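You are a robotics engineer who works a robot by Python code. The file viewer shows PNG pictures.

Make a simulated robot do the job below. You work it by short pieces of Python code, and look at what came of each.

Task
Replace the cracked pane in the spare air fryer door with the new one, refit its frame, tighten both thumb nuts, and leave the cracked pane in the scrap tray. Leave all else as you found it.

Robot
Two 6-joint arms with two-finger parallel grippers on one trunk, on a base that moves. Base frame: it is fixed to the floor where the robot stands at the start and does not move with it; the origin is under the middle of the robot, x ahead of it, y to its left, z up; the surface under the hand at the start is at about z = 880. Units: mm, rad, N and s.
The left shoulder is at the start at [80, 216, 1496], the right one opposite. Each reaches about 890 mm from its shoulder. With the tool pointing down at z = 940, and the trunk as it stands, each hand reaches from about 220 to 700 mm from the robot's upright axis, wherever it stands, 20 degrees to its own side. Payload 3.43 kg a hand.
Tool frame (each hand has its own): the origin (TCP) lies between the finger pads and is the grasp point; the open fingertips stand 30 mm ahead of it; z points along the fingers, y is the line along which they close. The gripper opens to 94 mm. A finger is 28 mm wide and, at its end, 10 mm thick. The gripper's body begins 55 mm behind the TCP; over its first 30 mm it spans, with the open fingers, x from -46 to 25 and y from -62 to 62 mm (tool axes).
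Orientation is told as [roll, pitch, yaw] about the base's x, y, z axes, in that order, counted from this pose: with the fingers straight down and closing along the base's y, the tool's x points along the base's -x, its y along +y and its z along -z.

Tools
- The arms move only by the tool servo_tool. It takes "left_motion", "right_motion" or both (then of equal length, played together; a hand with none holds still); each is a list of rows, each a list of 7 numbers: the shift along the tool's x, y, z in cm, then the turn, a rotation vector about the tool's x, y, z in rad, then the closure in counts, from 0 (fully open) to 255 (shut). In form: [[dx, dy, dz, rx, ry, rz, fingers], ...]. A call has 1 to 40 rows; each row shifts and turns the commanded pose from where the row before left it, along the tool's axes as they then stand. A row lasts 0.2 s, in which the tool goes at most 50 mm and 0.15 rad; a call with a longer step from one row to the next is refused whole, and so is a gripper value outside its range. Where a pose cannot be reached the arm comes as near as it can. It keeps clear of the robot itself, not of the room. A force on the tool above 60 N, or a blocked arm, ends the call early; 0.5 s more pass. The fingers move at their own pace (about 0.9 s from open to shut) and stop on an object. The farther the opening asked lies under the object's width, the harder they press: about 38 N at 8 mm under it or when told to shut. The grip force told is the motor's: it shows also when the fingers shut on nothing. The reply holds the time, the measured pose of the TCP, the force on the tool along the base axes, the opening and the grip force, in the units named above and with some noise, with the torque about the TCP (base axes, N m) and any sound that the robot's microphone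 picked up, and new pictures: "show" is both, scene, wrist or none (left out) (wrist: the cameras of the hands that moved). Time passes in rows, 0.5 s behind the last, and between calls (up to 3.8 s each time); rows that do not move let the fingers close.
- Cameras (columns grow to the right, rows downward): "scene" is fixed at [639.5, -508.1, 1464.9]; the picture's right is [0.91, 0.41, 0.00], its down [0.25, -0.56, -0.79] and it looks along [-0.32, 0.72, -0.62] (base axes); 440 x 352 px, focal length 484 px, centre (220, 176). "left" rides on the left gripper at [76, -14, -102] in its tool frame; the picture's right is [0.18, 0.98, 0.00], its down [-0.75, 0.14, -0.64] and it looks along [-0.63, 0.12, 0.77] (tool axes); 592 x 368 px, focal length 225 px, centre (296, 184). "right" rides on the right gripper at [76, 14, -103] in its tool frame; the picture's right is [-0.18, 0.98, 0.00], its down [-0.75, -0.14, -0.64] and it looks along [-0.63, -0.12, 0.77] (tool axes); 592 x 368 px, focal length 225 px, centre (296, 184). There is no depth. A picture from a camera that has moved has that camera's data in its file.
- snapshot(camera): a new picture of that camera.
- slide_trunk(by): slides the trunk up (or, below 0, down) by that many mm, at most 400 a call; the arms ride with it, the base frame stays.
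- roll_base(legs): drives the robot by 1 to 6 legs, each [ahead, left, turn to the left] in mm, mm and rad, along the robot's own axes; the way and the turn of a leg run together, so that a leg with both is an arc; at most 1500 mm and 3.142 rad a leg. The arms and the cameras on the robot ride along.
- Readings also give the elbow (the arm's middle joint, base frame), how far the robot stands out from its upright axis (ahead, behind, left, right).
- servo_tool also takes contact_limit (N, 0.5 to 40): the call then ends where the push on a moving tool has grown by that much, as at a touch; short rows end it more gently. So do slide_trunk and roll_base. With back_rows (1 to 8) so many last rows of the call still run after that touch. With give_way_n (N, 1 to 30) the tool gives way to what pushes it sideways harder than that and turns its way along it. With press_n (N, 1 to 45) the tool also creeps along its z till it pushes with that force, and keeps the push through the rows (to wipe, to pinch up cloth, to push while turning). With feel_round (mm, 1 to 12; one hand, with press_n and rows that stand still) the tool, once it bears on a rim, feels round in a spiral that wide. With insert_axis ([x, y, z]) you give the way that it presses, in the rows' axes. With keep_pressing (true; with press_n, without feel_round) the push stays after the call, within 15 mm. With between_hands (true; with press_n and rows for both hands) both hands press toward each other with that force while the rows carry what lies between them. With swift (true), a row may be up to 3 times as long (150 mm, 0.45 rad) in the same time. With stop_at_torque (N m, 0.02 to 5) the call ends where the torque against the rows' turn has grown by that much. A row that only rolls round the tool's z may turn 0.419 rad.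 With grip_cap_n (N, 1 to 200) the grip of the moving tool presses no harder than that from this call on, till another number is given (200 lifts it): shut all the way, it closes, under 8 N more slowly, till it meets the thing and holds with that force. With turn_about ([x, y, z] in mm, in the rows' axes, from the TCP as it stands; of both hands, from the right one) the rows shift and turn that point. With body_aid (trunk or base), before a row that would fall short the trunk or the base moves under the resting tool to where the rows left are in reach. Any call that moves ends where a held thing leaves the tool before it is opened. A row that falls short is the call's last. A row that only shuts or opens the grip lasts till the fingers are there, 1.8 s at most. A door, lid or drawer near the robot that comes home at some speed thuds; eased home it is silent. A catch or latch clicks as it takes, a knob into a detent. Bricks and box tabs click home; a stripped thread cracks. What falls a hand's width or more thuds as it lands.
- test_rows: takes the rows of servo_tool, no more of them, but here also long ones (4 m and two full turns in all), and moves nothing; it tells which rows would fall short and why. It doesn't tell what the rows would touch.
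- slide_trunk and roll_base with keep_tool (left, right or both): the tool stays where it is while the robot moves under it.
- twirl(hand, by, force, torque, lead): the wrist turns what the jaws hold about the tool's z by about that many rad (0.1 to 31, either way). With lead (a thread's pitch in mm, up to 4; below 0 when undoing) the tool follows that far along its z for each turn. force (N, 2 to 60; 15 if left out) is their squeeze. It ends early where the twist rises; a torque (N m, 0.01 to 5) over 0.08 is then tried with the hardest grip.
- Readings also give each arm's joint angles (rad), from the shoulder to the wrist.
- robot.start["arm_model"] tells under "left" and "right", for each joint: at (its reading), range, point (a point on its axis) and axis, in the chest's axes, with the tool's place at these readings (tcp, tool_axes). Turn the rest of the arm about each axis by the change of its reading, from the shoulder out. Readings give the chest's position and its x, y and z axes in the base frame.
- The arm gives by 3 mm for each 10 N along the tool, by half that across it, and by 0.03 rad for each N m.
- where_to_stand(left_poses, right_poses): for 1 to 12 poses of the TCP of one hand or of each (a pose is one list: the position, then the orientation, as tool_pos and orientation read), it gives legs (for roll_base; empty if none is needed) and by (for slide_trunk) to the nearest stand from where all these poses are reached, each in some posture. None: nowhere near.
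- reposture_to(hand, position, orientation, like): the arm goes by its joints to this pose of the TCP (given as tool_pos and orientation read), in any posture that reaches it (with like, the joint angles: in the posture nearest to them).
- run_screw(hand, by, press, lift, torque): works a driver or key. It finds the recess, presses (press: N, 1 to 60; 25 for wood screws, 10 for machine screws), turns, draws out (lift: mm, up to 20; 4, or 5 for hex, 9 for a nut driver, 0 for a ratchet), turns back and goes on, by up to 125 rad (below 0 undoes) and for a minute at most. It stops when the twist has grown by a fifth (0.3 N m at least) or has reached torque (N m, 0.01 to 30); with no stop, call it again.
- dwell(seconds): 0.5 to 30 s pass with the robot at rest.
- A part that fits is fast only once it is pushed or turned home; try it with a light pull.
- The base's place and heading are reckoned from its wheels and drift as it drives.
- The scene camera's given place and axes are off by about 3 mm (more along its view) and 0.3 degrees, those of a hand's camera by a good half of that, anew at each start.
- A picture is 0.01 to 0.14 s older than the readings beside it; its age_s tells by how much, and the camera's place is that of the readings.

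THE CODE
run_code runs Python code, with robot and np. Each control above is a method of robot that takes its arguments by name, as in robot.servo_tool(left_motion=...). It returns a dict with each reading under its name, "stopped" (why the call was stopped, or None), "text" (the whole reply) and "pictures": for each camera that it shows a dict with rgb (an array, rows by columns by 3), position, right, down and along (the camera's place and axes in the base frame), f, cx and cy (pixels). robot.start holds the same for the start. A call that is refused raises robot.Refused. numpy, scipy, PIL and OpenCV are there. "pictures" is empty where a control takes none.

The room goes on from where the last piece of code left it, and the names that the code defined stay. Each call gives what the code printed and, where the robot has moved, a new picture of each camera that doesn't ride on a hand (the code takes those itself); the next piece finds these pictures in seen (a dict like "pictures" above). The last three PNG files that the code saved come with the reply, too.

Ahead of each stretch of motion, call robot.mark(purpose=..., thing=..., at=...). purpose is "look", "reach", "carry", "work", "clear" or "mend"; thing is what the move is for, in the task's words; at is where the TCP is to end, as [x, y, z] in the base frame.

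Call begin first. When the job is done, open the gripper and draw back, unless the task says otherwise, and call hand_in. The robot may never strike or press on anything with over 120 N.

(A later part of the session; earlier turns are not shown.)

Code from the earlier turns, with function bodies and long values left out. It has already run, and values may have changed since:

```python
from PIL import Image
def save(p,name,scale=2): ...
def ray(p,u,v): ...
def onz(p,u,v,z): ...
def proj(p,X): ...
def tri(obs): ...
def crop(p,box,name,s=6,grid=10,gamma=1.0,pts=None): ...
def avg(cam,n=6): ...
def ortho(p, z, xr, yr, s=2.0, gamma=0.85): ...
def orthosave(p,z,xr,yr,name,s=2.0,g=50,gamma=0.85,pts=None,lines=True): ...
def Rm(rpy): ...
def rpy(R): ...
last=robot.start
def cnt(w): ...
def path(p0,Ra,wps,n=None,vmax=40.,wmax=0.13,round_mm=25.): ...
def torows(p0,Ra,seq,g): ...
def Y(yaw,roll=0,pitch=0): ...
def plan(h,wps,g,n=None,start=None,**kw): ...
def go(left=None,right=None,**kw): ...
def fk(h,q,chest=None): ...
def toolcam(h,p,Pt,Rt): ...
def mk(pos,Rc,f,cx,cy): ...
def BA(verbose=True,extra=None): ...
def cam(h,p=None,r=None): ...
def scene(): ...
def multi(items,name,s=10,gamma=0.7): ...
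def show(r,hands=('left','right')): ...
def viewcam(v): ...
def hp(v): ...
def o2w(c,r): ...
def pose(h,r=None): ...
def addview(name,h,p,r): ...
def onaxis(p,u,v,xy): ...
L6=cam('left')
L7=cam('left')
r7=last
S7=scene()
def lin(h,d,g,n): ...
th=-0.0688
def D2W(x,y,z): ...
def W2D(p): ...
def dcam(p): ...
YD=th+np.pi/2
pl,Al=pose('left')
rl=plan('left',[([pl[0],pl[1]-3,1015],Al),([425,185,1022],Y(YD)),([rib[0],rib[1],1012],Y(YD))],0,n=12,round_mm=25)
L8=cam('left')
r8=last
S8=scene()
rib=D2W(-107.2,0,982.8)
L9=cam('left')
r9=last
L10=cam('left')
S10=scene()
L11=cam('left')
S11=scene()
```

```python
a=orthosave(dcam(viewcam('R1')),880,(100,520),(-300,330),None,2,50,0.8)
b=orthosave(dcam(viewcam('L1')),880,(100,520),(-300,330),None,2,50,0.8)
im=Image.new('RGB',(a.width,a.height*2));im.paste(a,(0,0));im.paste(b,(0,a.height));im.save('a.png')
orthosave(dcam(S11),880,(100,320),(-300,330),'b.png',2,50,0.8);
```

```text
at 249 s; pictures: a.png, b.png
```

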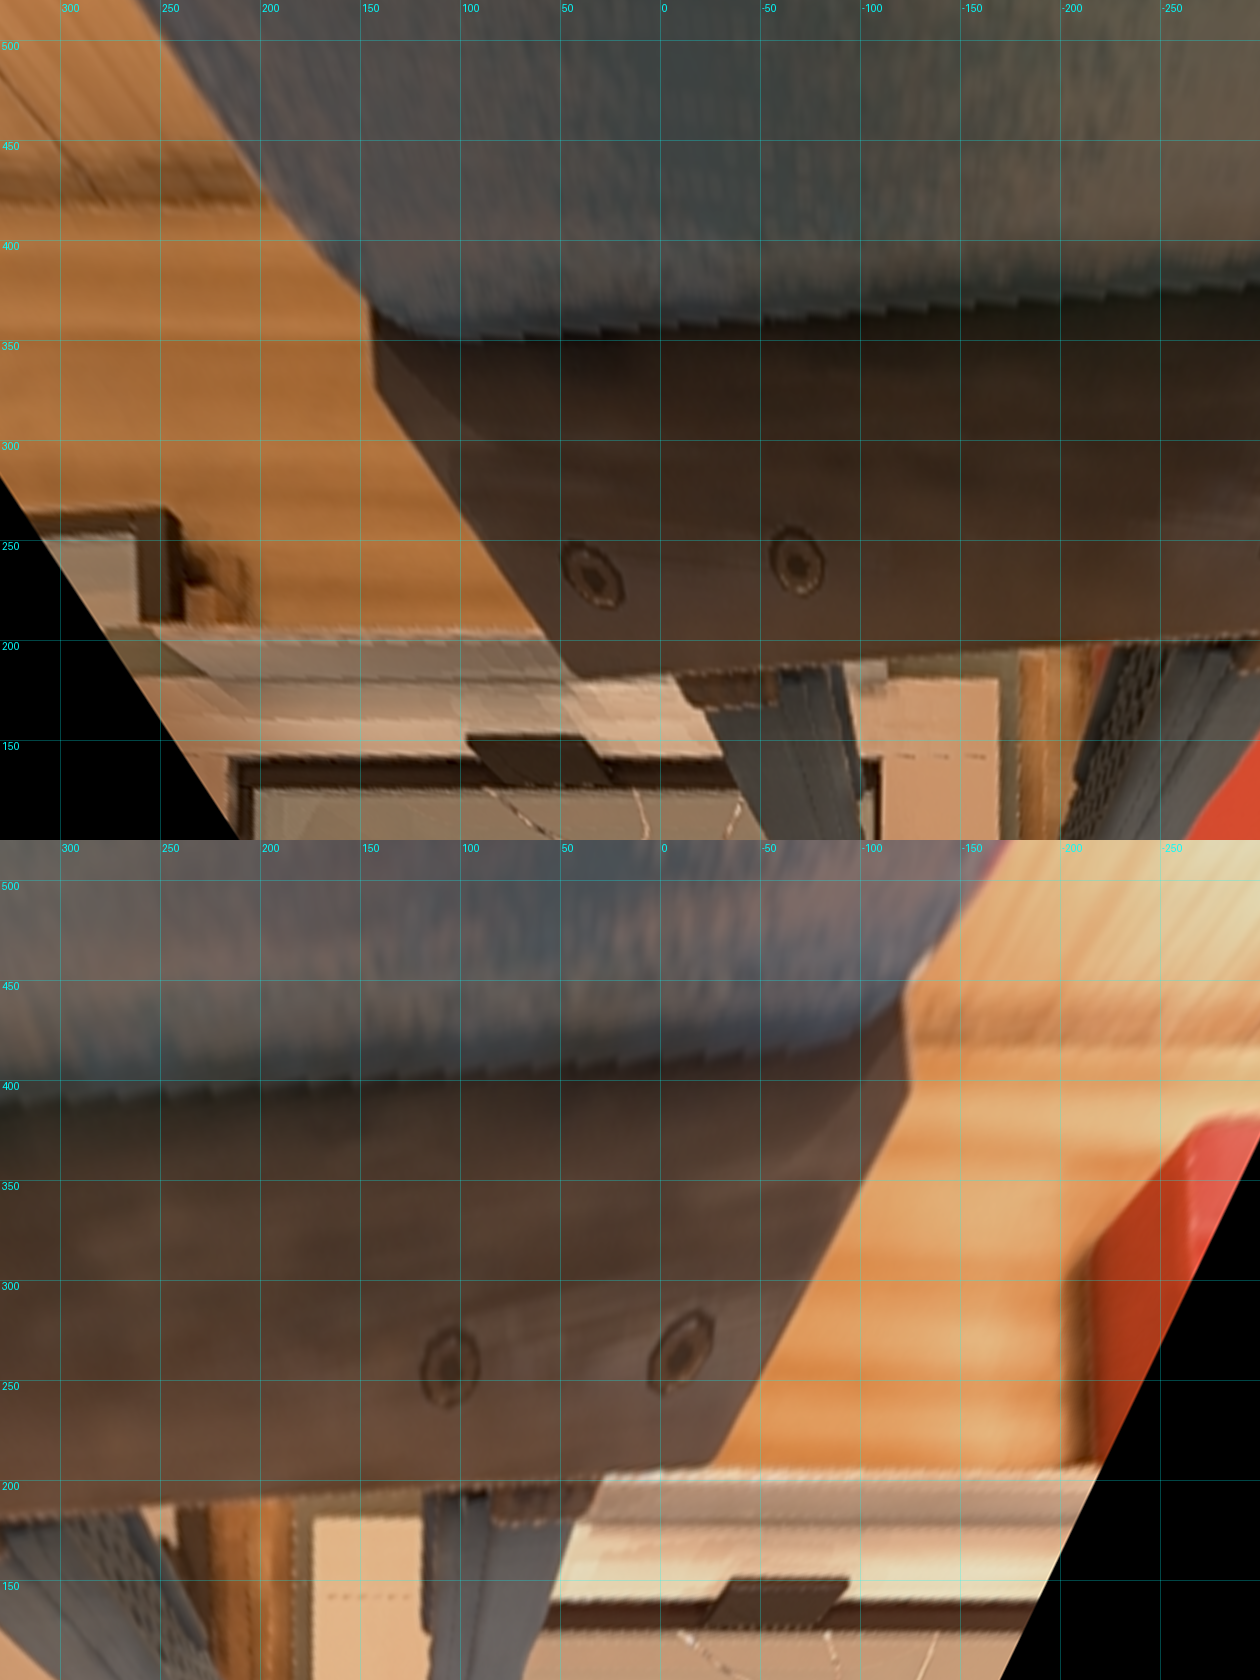

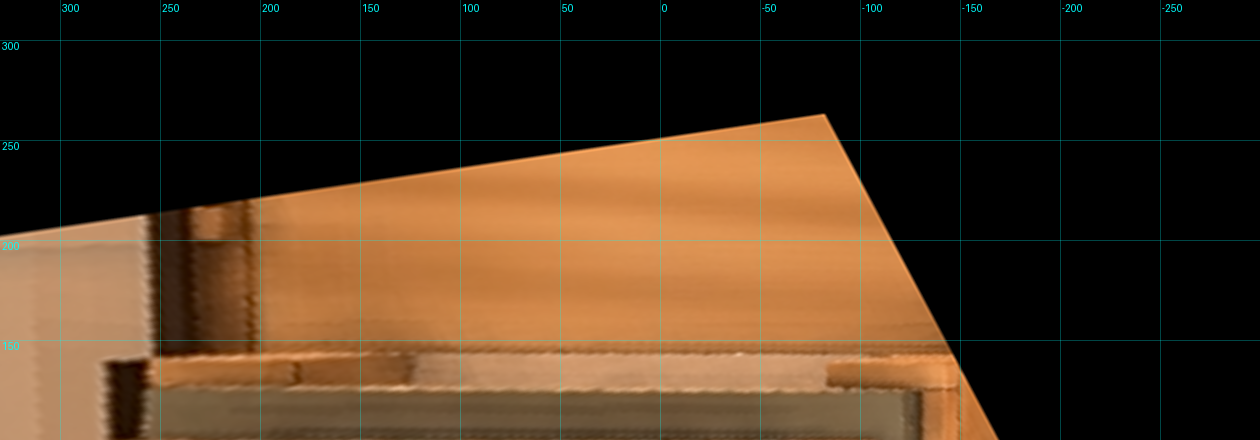

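```python
pl,Al=pose('left');pr,Ar=pose('right')
PARK=D2W(181,10,1062)
Rl=Y(YD,roll=-0.006)
rl=plan('left',[([pl[0]-0.5,pl[1],1018],Rl)],255,n=5)
seq=path(np.array([pl[0]-0.5,pl[1],1018]),Rl,[(D2W(20,5,1030),Rl),(PARK,Rl)],n=13)
rl+=torows(np.array([pl[0]-0.5,pl[1],1018]),Rl,seq,255)
rr=plan('right',[([pr[0],pr[1],985],Y(1.35)),([520,-258,1060],Y(0.7)),([630,-275,1118],Y(0))],cnt(42),n=18)
for i,row in enumerate(rr):
    if i>6: row[6]=cnt(20)
print(robot.test_rows(left_motion=rl,right_motion=rr)['text'])
print(np.abs(np.array(rr)).max(0),np.abs(np.array(rl)).max(0),len(rl))
```

```text
right hand would fall short: row 11 (row 11: joint 5 at its end (1 is at the shoulder); short by 9.0 mm and 0.052 rad; another posture of the arm reaches the last pose; with body_aid the robot looks for a place from which the rows are in reach)
[  1.477   1.28    2.92    0.002   0.001   0.099 200.745] [  0.106   2.639   1.002   0.005   0.      0.    255.   ] 18
at 249 s; pictures: scene
```

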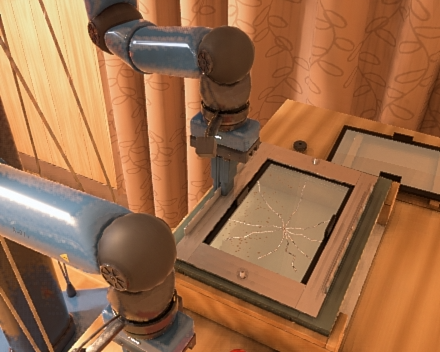

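```python
go(rl[:5],contact_limit=None) if False else go(rl[:5])
L12=cam('left');r12=last;S12=scene()
crop(S12,(160,100,410,345),'a.png',5,20,0.8)
save(L12,'b.png')
```

```text
t 250.2 stopped: None chest [-0.5, -0.1, 1495.8]
  left [395.7, 48.3, 1017.4] [-0.006, 0.003, 1.506] F [-0.3, 0.4, -3.2] M [0.01, 0.32, -0.01] open 2.8 grip 37.9
  | left joints allow a turn about the tool's z of: [4.887, -0.873]
  fk left [ 395.8   48.7 1018. ] [-0.007  0.002  1.505]
at 250 s; pictures: scene, a.png, b.png
```

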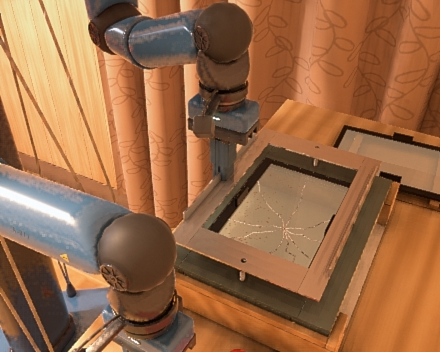

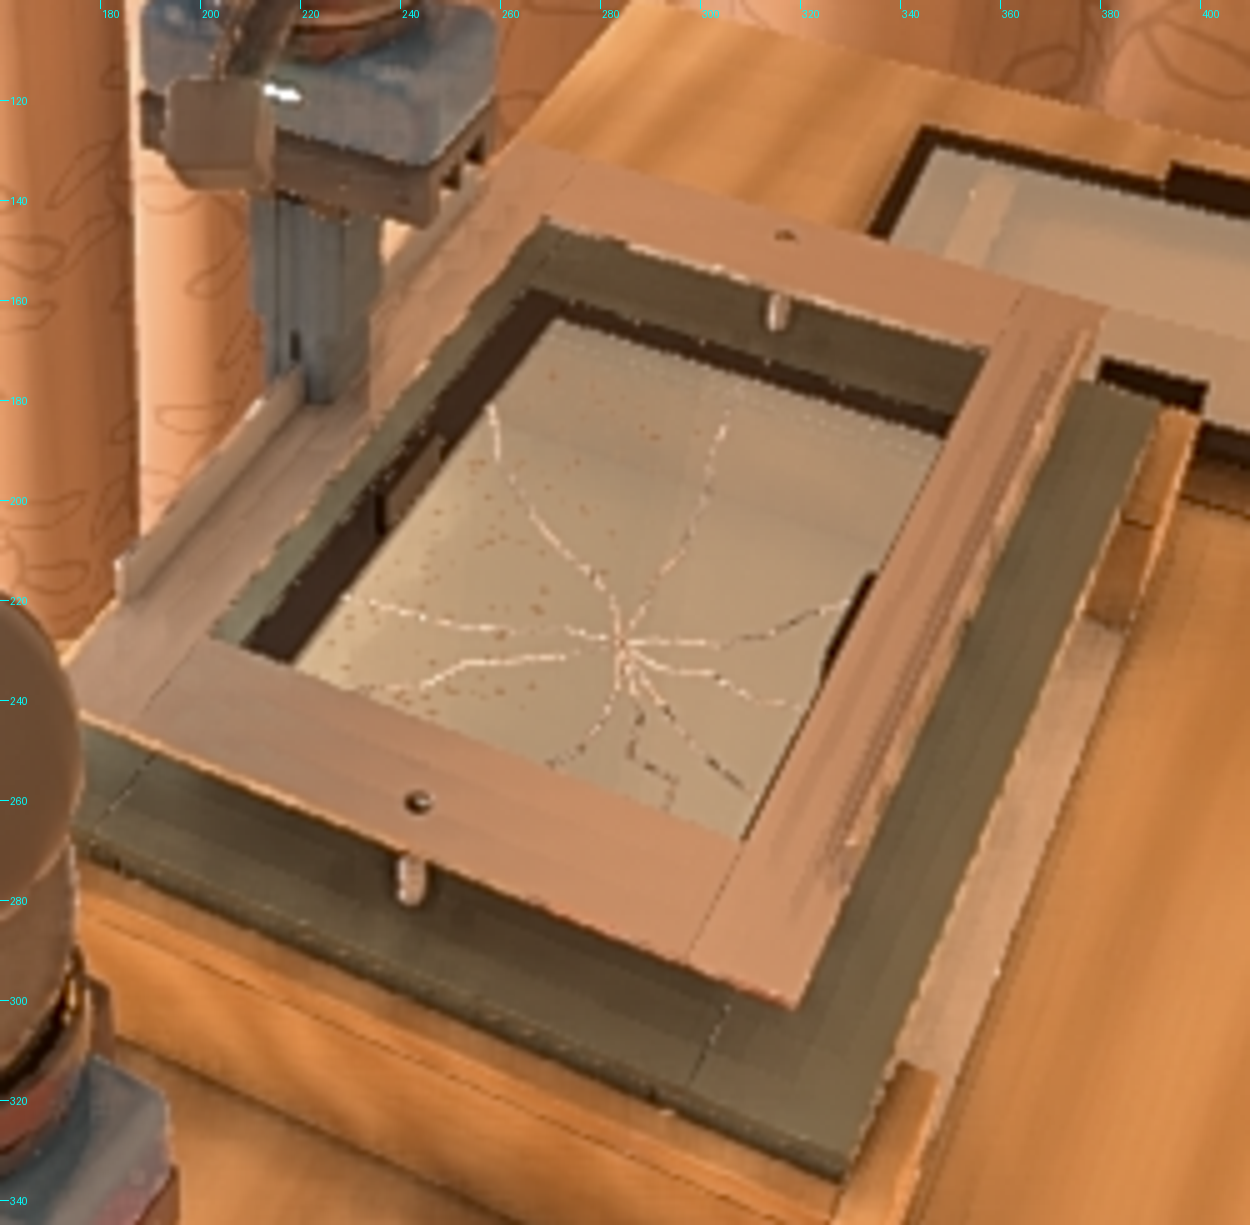

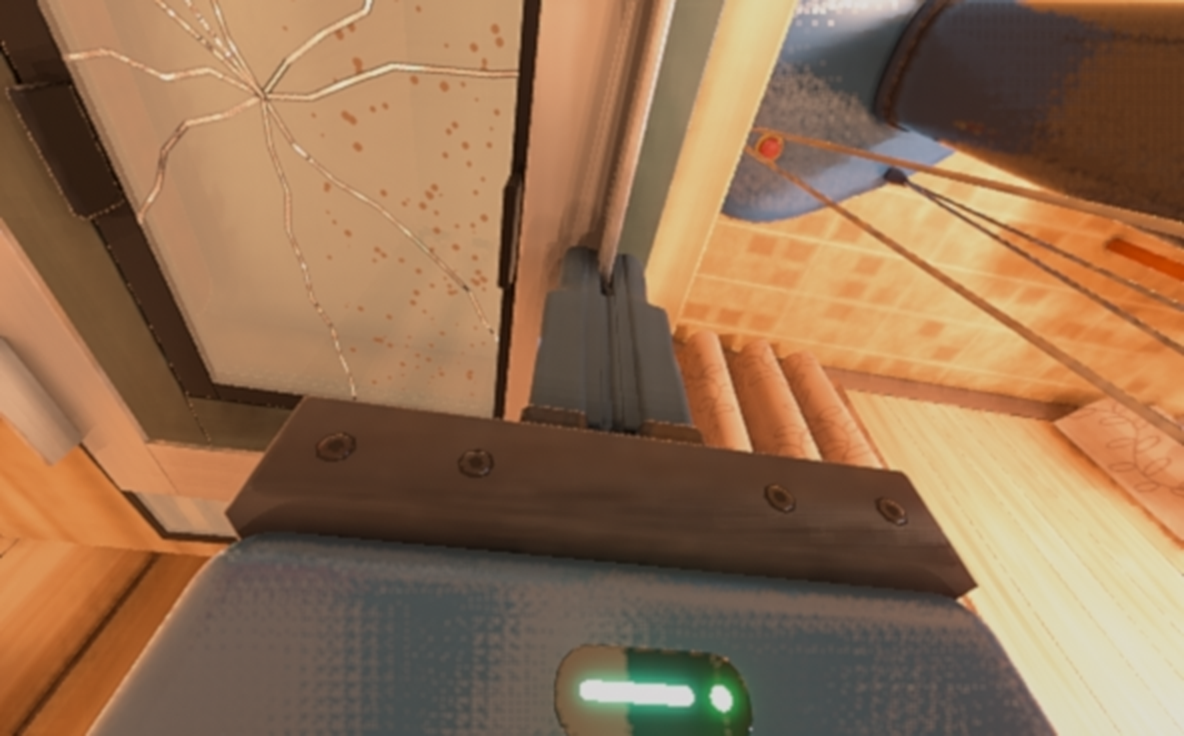

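```python
pl,Al=pose('left');pr,Ar=pose('right')
rl=plan('left',[(D2W(20,5,1030),Rl),(PARK,Rl)],255,n=15)
rr=plan('right',[([pr[0],pr[1],985],Y(1.35)),([530,-258,1030],Y(0.7)),([642,-280,1108],Y(0))],cnt(42),n=15)
for i,row in enumerate(rr):
    if i>6: row[6]=cnt(20)
t=robot.test_rows(left_motion=rl,right_motion=rr)['text'];print(t)
if t.startswith('every'):
    go(rl,rr)
    L13=cam('left');R13=cam('right');r13=last
    save(L13,'a.png');save(R13,'b.png')
```

```text
every row is in reach
t 253.9 stopped: None chest [-0.4, 0.1, 1495.8]
  left [686.8, 39.8, 1063.8] [-0.008, -0.003, 1.501] F [0.9, -1.5, -2.2] M [0.05, 0.31, 0.02] open 2.8 grip 37.6
  right [641.9, -278.0, 1109.4] [0.0, -0.009, 0.003] F [-0.2, 0.6, -0.4] M [-0.01, 0.0, -0.03] open 20.0 grip 0.1
  | left joints allow a turn about the tool's z of: [4.712, -1.222]
  | right joints allow a turn about the tool's z of: [2.967, -2.793]
  fk left [ 685.8   40.1 1065. ] [-0.01  -0.004  1.502]
  fk right [ 640.9 -278.3 1109.6] [-0.    -0.008  0.003]
at 254 s; pictures: scene, a.png, b.png
```

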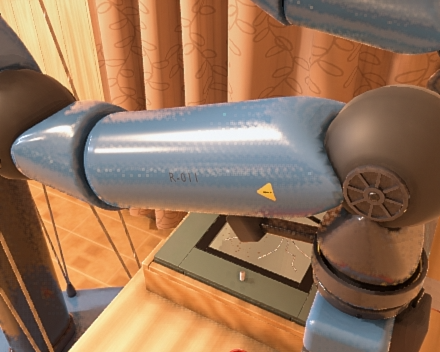

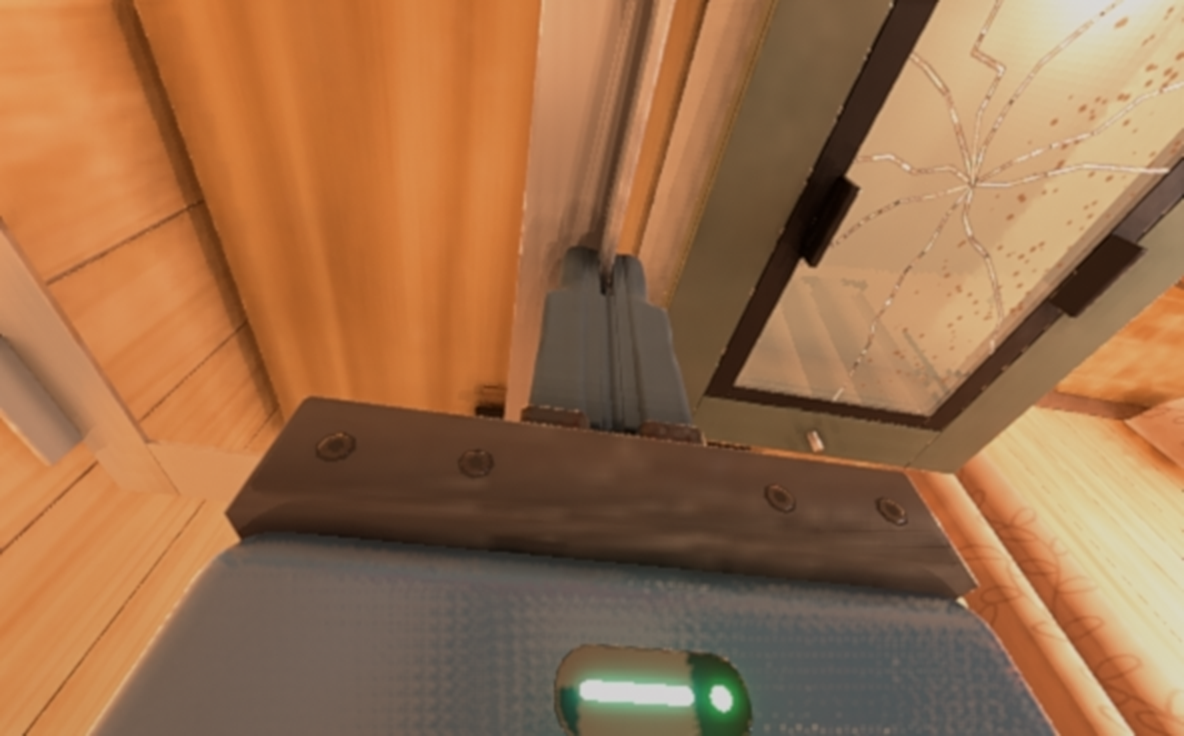

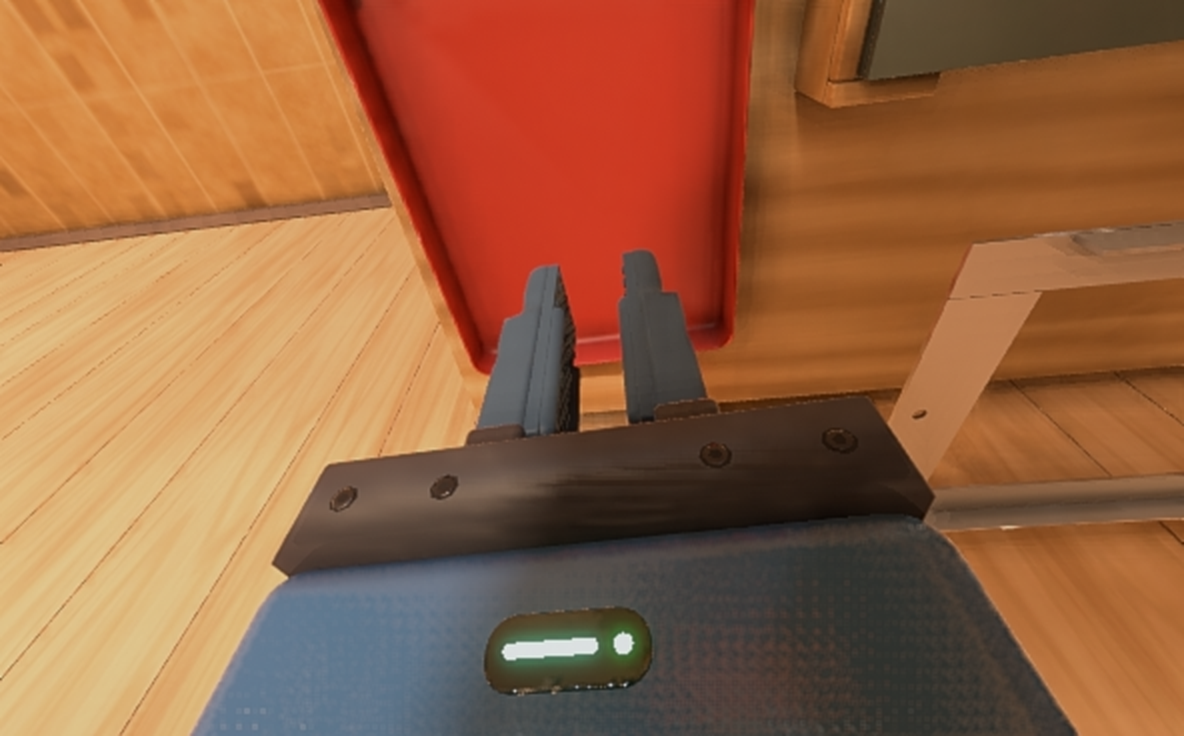

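```python
addview('L13','left',L13,r13);addview('R13','right',R13,r13)
orthosave(dcam(L13),880,(60,480),(-120,260),'a.png',2.5,20,0.8)
orthosave(dcam(L13),948,(-140,160),(-120,200),'b.png',4,20,0.7)
a=orthosave(R13,920,(480,880),(-440,-120),None,2.2,20,0.8);b=orthosave(viewcam('R0'),920,(480,880),(-440,-120),None,2.2,20,0.8)
im=Image.new('RGB',(a.width*2,a.height));im.paste(a,(0,0));im.paste(b,(a.width,0));im.save('c.png')
print(W2D(pose('left')[0]))
```

```text
[ 181.736   11.23  1064.977]
at 254 s; pictures: a.png, b.png, c.png
```

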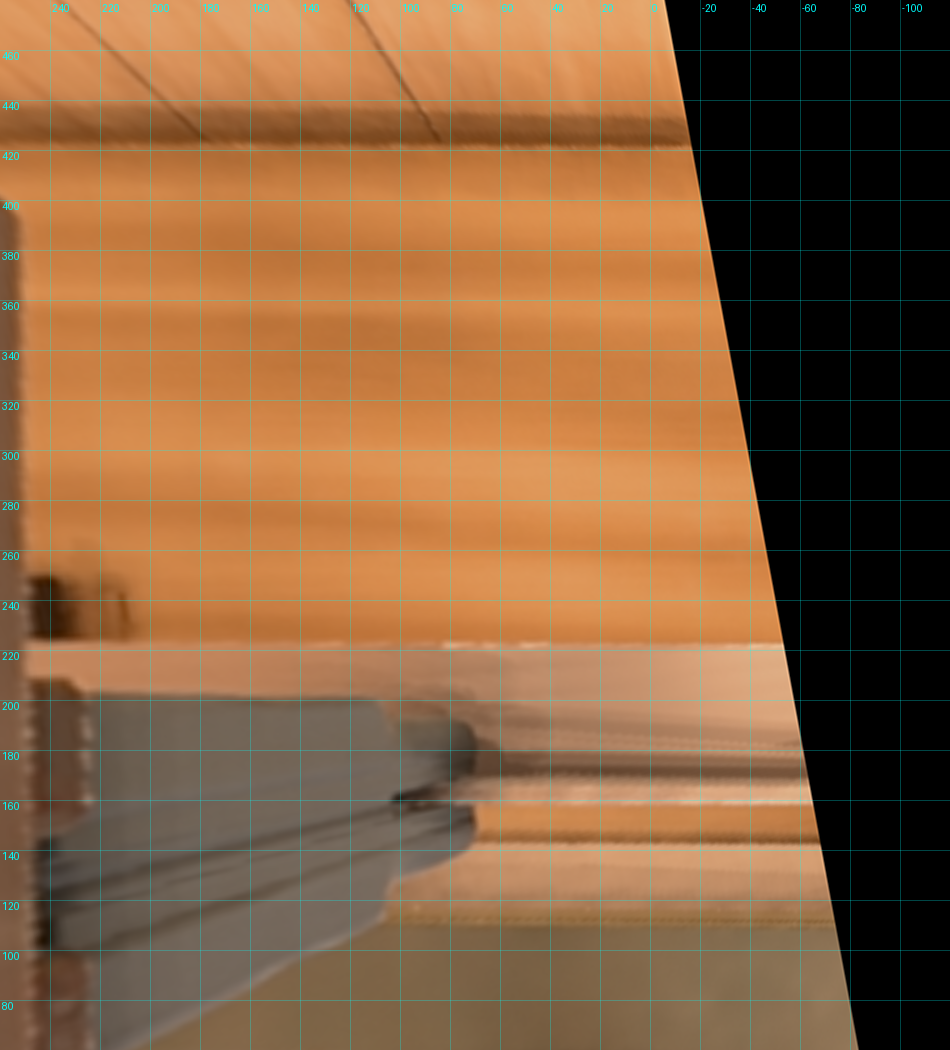

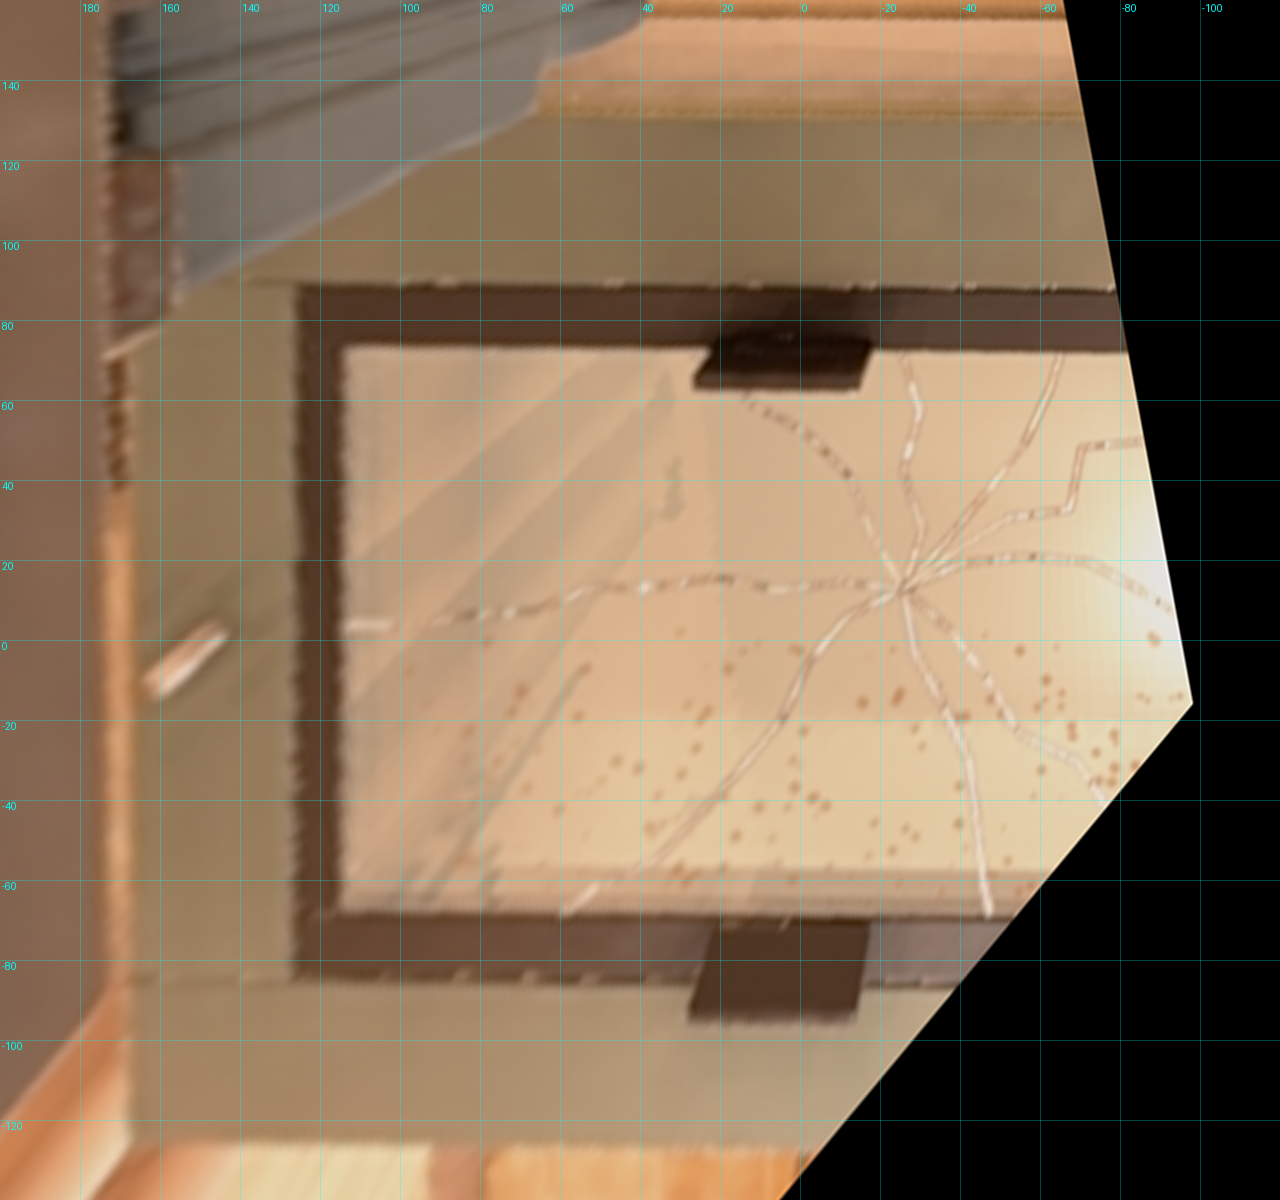

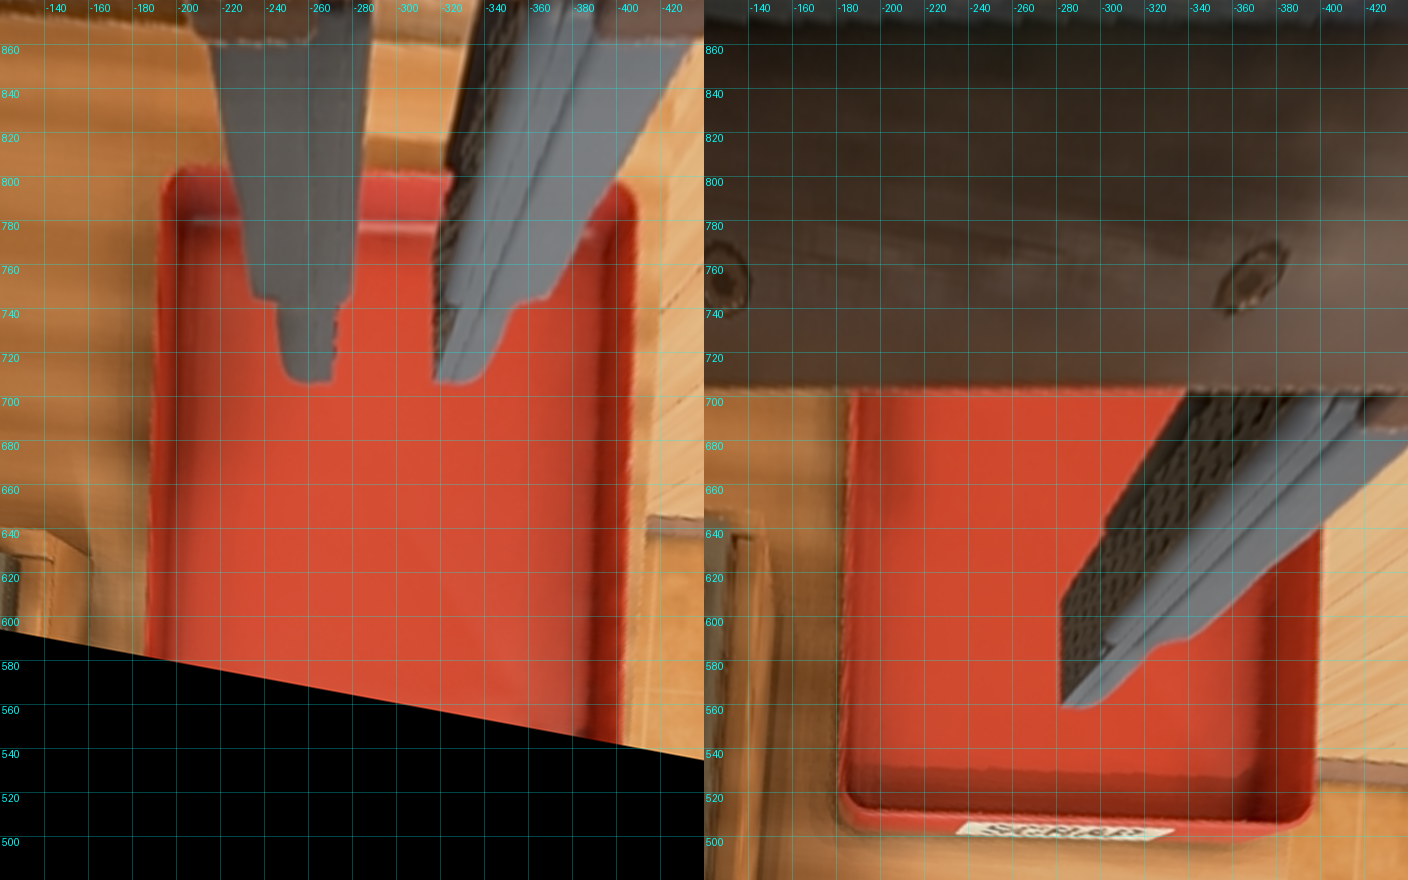

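```python
robot.mark(purpose='carry',thing='frame',at=[686,40,916])
show(robot.slide_trunk(by=-138))
show(robot.slide_trunk(by=-16,contact_limit=3))
L14=cam('left');R14=cam('right');r14=last
save(L14,'a.png');save(R14,'b.png')
```

```text
t 256.4 stopped: None chest [0.9, 0.5, 1358.7]
  left [686.3, 39.3, 926.9] [-0.008, -0.003, 1.501] F [-0.1, 0.0, -4.0] M [0.03, 0.24, 0.02] open 2.8 grip 37.8
  right [642.0, -280.4, 970.5] [0.0, -0.009, 0.005] F [0.7, 0.2, 0.1] M [0.0, 0.01, 0.01] open 20.0 grip 0.1
  fk left [686.1  40.1 926.9] [-0.01  -0.004  1.502]
  fk right [ 641.9 -279.6  971.1] [-0.001 -0.009  0.004]
t 258.0 stopped: the force on the tool changed by as much as was asked; the commanded pose is now the measured one chest [0.5, -0.2, 1342.4]
  left [685.6, 39.5, 913.7] [-0.008, -0.001, 1.501] F [-0.7, 0.5, -1.9] M [-0.07, 0.26, 0.04] open 2.8 grip 38.0
  right [641.5, -280.2, 956.6] [0.0, -0.009, 0.005] F [0.3, 0.3, -0.1] M [0.0, 0.0, -0.01] open 20.0 grip 0.2
  | stopped: the force on the tool changed by as much as was asked; the commanded pose is now the measured one
  fk left [685.6  39.6 914. ] [-0.01  -0.002  1.502]
  fk right [ 641.2 -279.9  957.2] [-0.001 -0.009  0.004]
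at 258 s; pictures: scene, a.png, b.png
```

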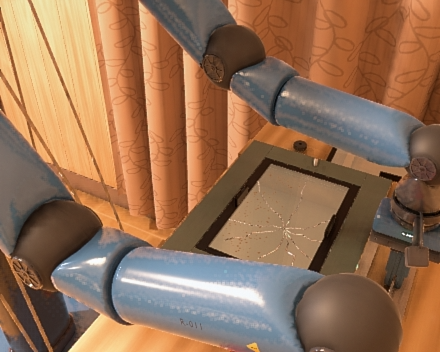

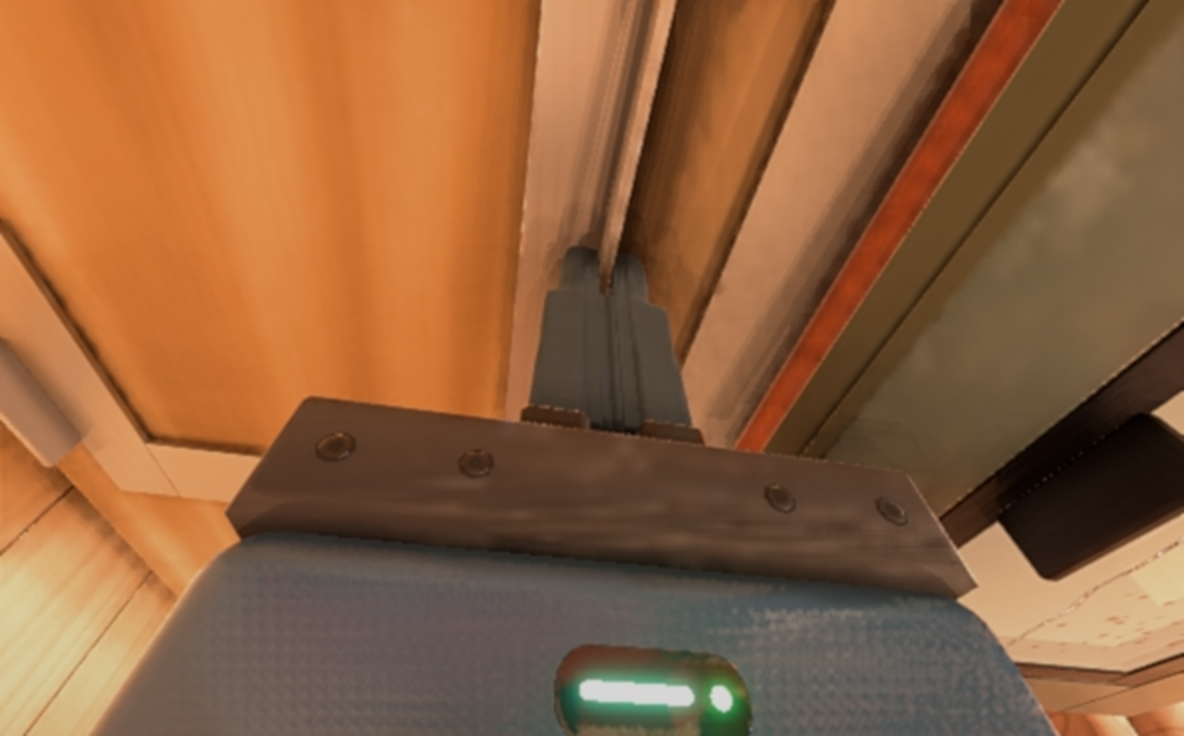

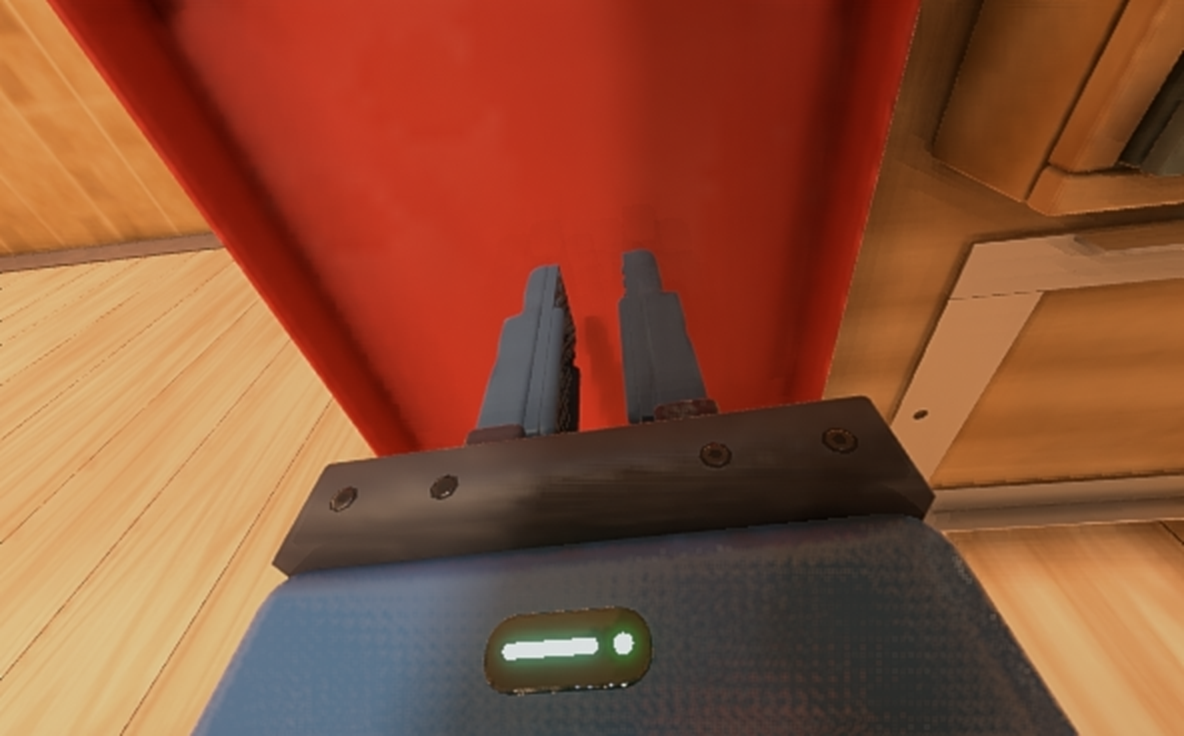

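```python
PARKPOSE=pose('left'); addview('L14','left',L14,r14); addview('L7','left',L7,r7)
robot.mark(purpose='clear',thing='frame',at=[686,40,1004])
go([[0]*6+[cnt(17)]])
L15=cam('left');r15=last
show(robot.slide_trunk(by=90))
L16=cam('left');R16=cam('right');r16=last
ims=[orthosave(p,894.5,(500,790),(215,450),None,2.4,20,0.7) for p in (S7,viewcam('L0'),L6)]
im=Image.new('RGB',(ims[0].width*3,ims[0].height))
for i,a in enumerate(ims): im.paste(a,(i*a.width,0))
im.save('a.png'); save(L16,'b.png')
```

```text
t 258.8 stopped: None chest [0.6, -0.1, 1342.6]
  left [685.9, 39.5, 914.3] [-0.008, -0.001, 1.501] F [0.1, 0.1, -0.2] M [-0.03, 0.0, -0.01] open 16.7 grip 0.1
  | left joints allow a turn about the tool's z of: [4.712, -1.222]
  fk left [686.   39.4 914.4] [-0.009 -0.001  1.501]
t 260.5 stopped: None chest [1.5, 0.1, 1435.9]
  left [686.8, 39.8, 1004.0] [-0.008, -0.001, 1.501] F [-0.5, 0.6, -0.3] M [0.02, 0.01, -0.03] open 16.7 grip 0.0
  right [641.1, -278.1, 1048.0] [0.0, -0.009, 0.005] F [0.0, -0.1, -0.3] M [-0.01, 0.0, -0.01] open 20.0 grip 0.0
  fk left [ 686.8   39.9 1003.5] [-0.009 -0.002  1.502]
  fk right [ 641.5 -278.4 1048.1] [-0.    -0.009  0.004]
at 260 s; pictures: scene, a.png, b.png
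```

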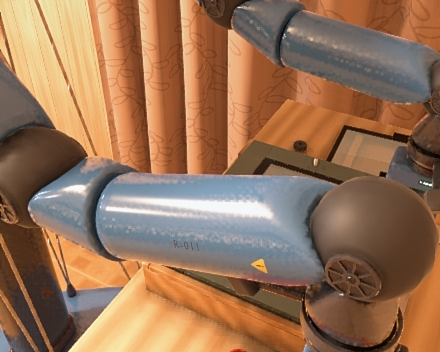

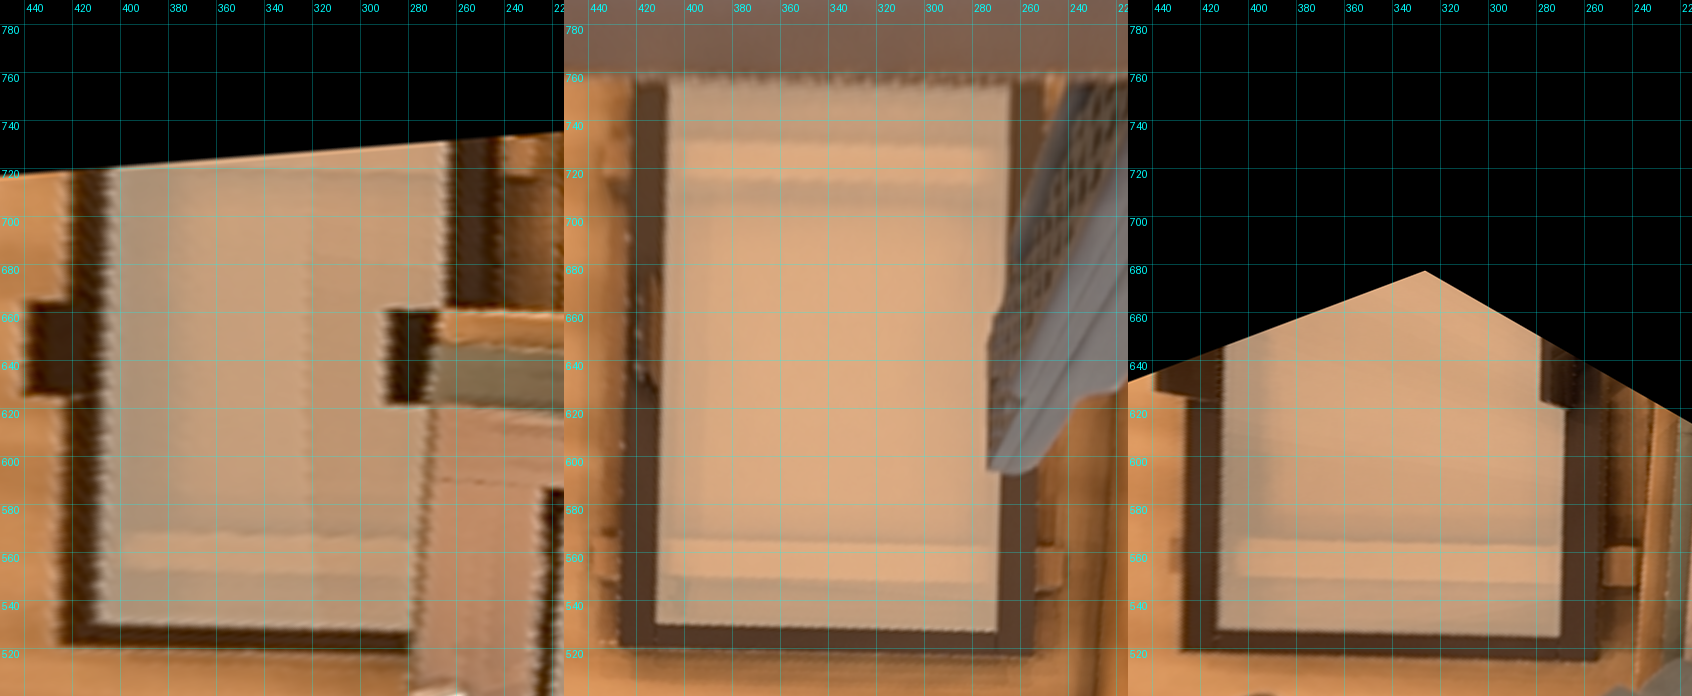

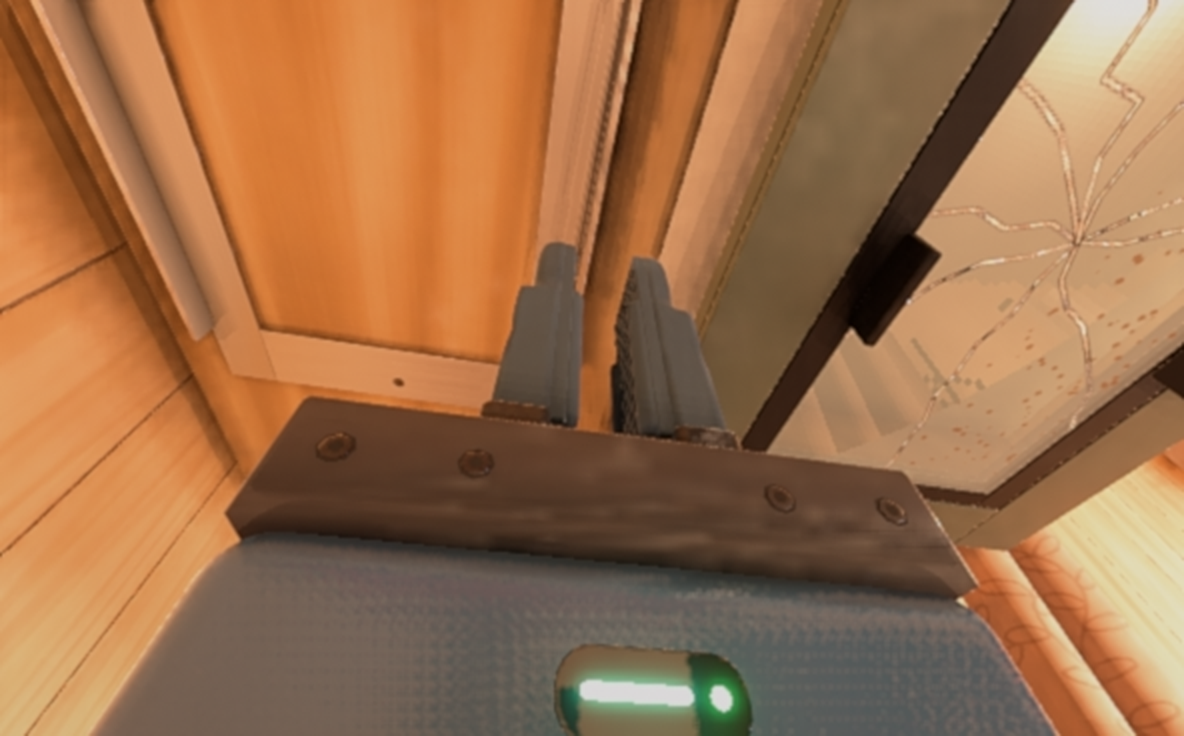

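```python
YN=-0.023
tabO=D2W(74,0,1008);YO=th-np.pi/2
rl=plan('left',[([645,250,1004],Y(0.15)),([641,265.5,975],Y(YN))],cnt(20),n=15,round_mm=15)
rr=plan('right',[(tabO,Y(YO))],cnt(20),n=15)
t=robot.test_rows(left_motion=rl,right_motion=rr)['text'];print(t,np.abs(np.array(rr)).max(0),np.abs(np.array(rl)).max(0))
robot.mark(purpose='reach',thing='cracked pane',at=list(map(float,D2W(74,0,981))))
if t.startswith('every'):
    go(rl,rr)
    L17=cam('left');R17=cam('right');r17=last
    save(L17,'a.png');save(R17,'b.png')
```

```text
every row is in reach [  2.47    2.343   0.305   0.001   0.001   0.126 200.745] [  1.724   1.842   1.364   0.001   0.001   0.117 200.745]
t 264.1 stopped: None chest [1.4, 0.2, 1435.9]
  left [641.3, 265.5, 976.3] [-0.002, -0.003, -0.025] F [-0.2, 0.1, -0.4] M [-0.02, -0.03, -0.01] open 19.8 grip 0.0
  right [577.0, 36.7, 1008.5] [0.004, -0.001, -1.637] F [-0.1, -0.6, 0.8] M [0.02, -0.01, 0.0] open 20.0 grip 0.0
  | left joints allow a turn about the tool's z of: [2.793, -2.967]
  | right joints allow a turn about the tool's z of: [0.873, -5.061]
  fk left [641.5 265.4 976.6] [-0.002 -0.004 -0.025]
  fk right [ 577.6   36.2 1008.3] [ 0.003 -0.002 -1.638]
at 264 s; pictures: scene, a.png, b.png
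```

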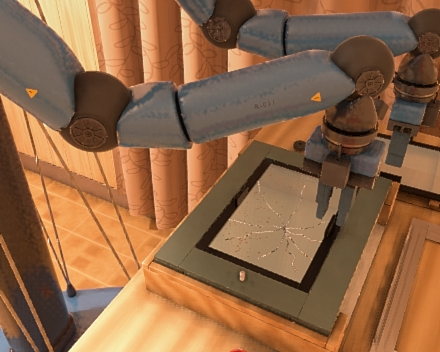

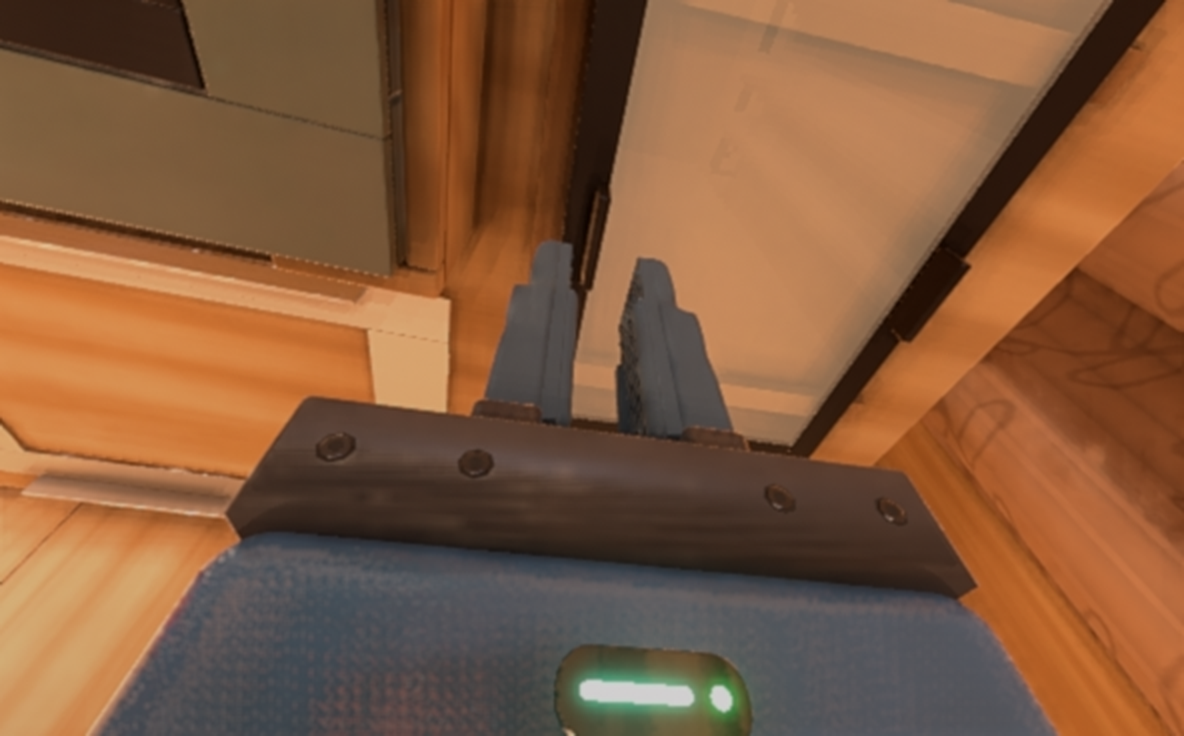

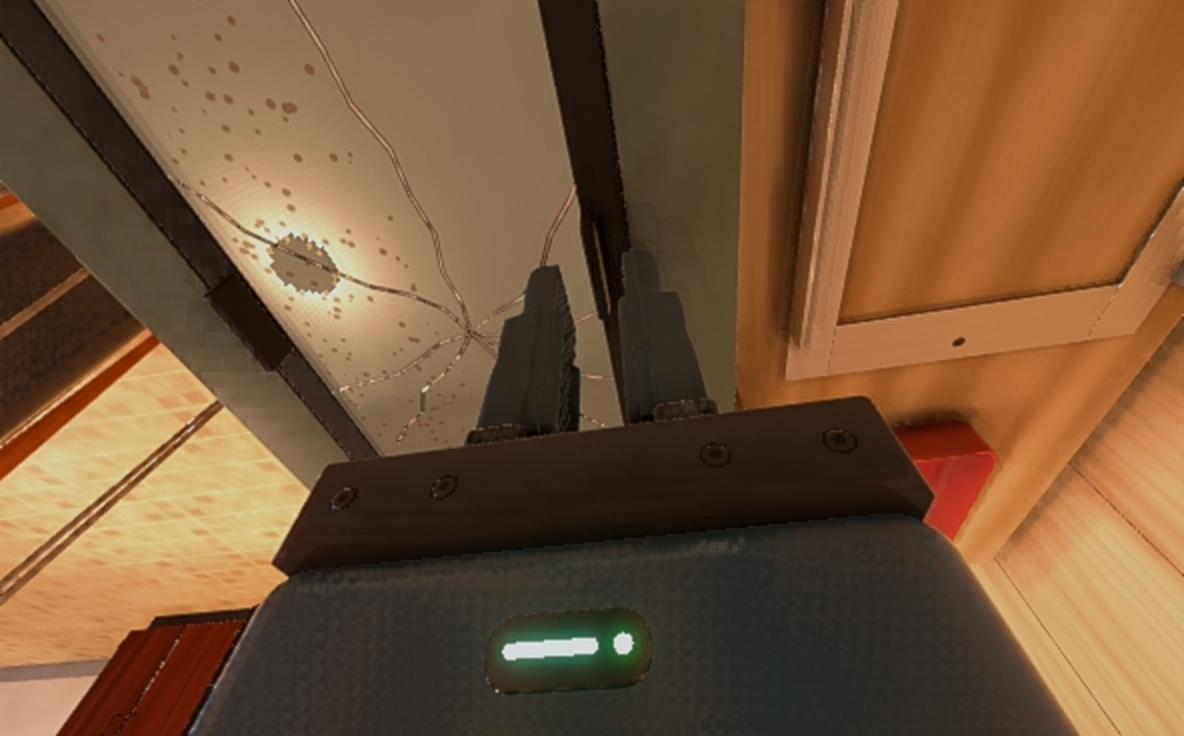

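```python
addview('L17','left',L17,r17);addview('R17','right',R17,r17);addview('L16','left',L16,r16)
S17=scene()
def two(a,b,name):
    im=Image.new('RGB',(a.width+b.width,max(a.height,b.height)));im.paste(a,(0,0));im.paste(b,(a.width,0));im.save(name)
two(orthosave(dcam(R17),968,(50,100),(-40,40),None,10,10,0.45),orthosave(dcam(L16),968,(50,100),(-40,40),None,10,10,0.45),'a.png')
two(orthosave(L17,914.5,(605,680),(240,290),None,10,10,0.5),orthosave(L17,914.5,(605,680),(390,440),None,10,10,0.5),'b.png')
orthosave(dcam(S17),948,(-140,140),(-180,180),'c.png',4,20,0.6);
```

```text
at 264 s; pictures: a.png, b.png, c.png
```

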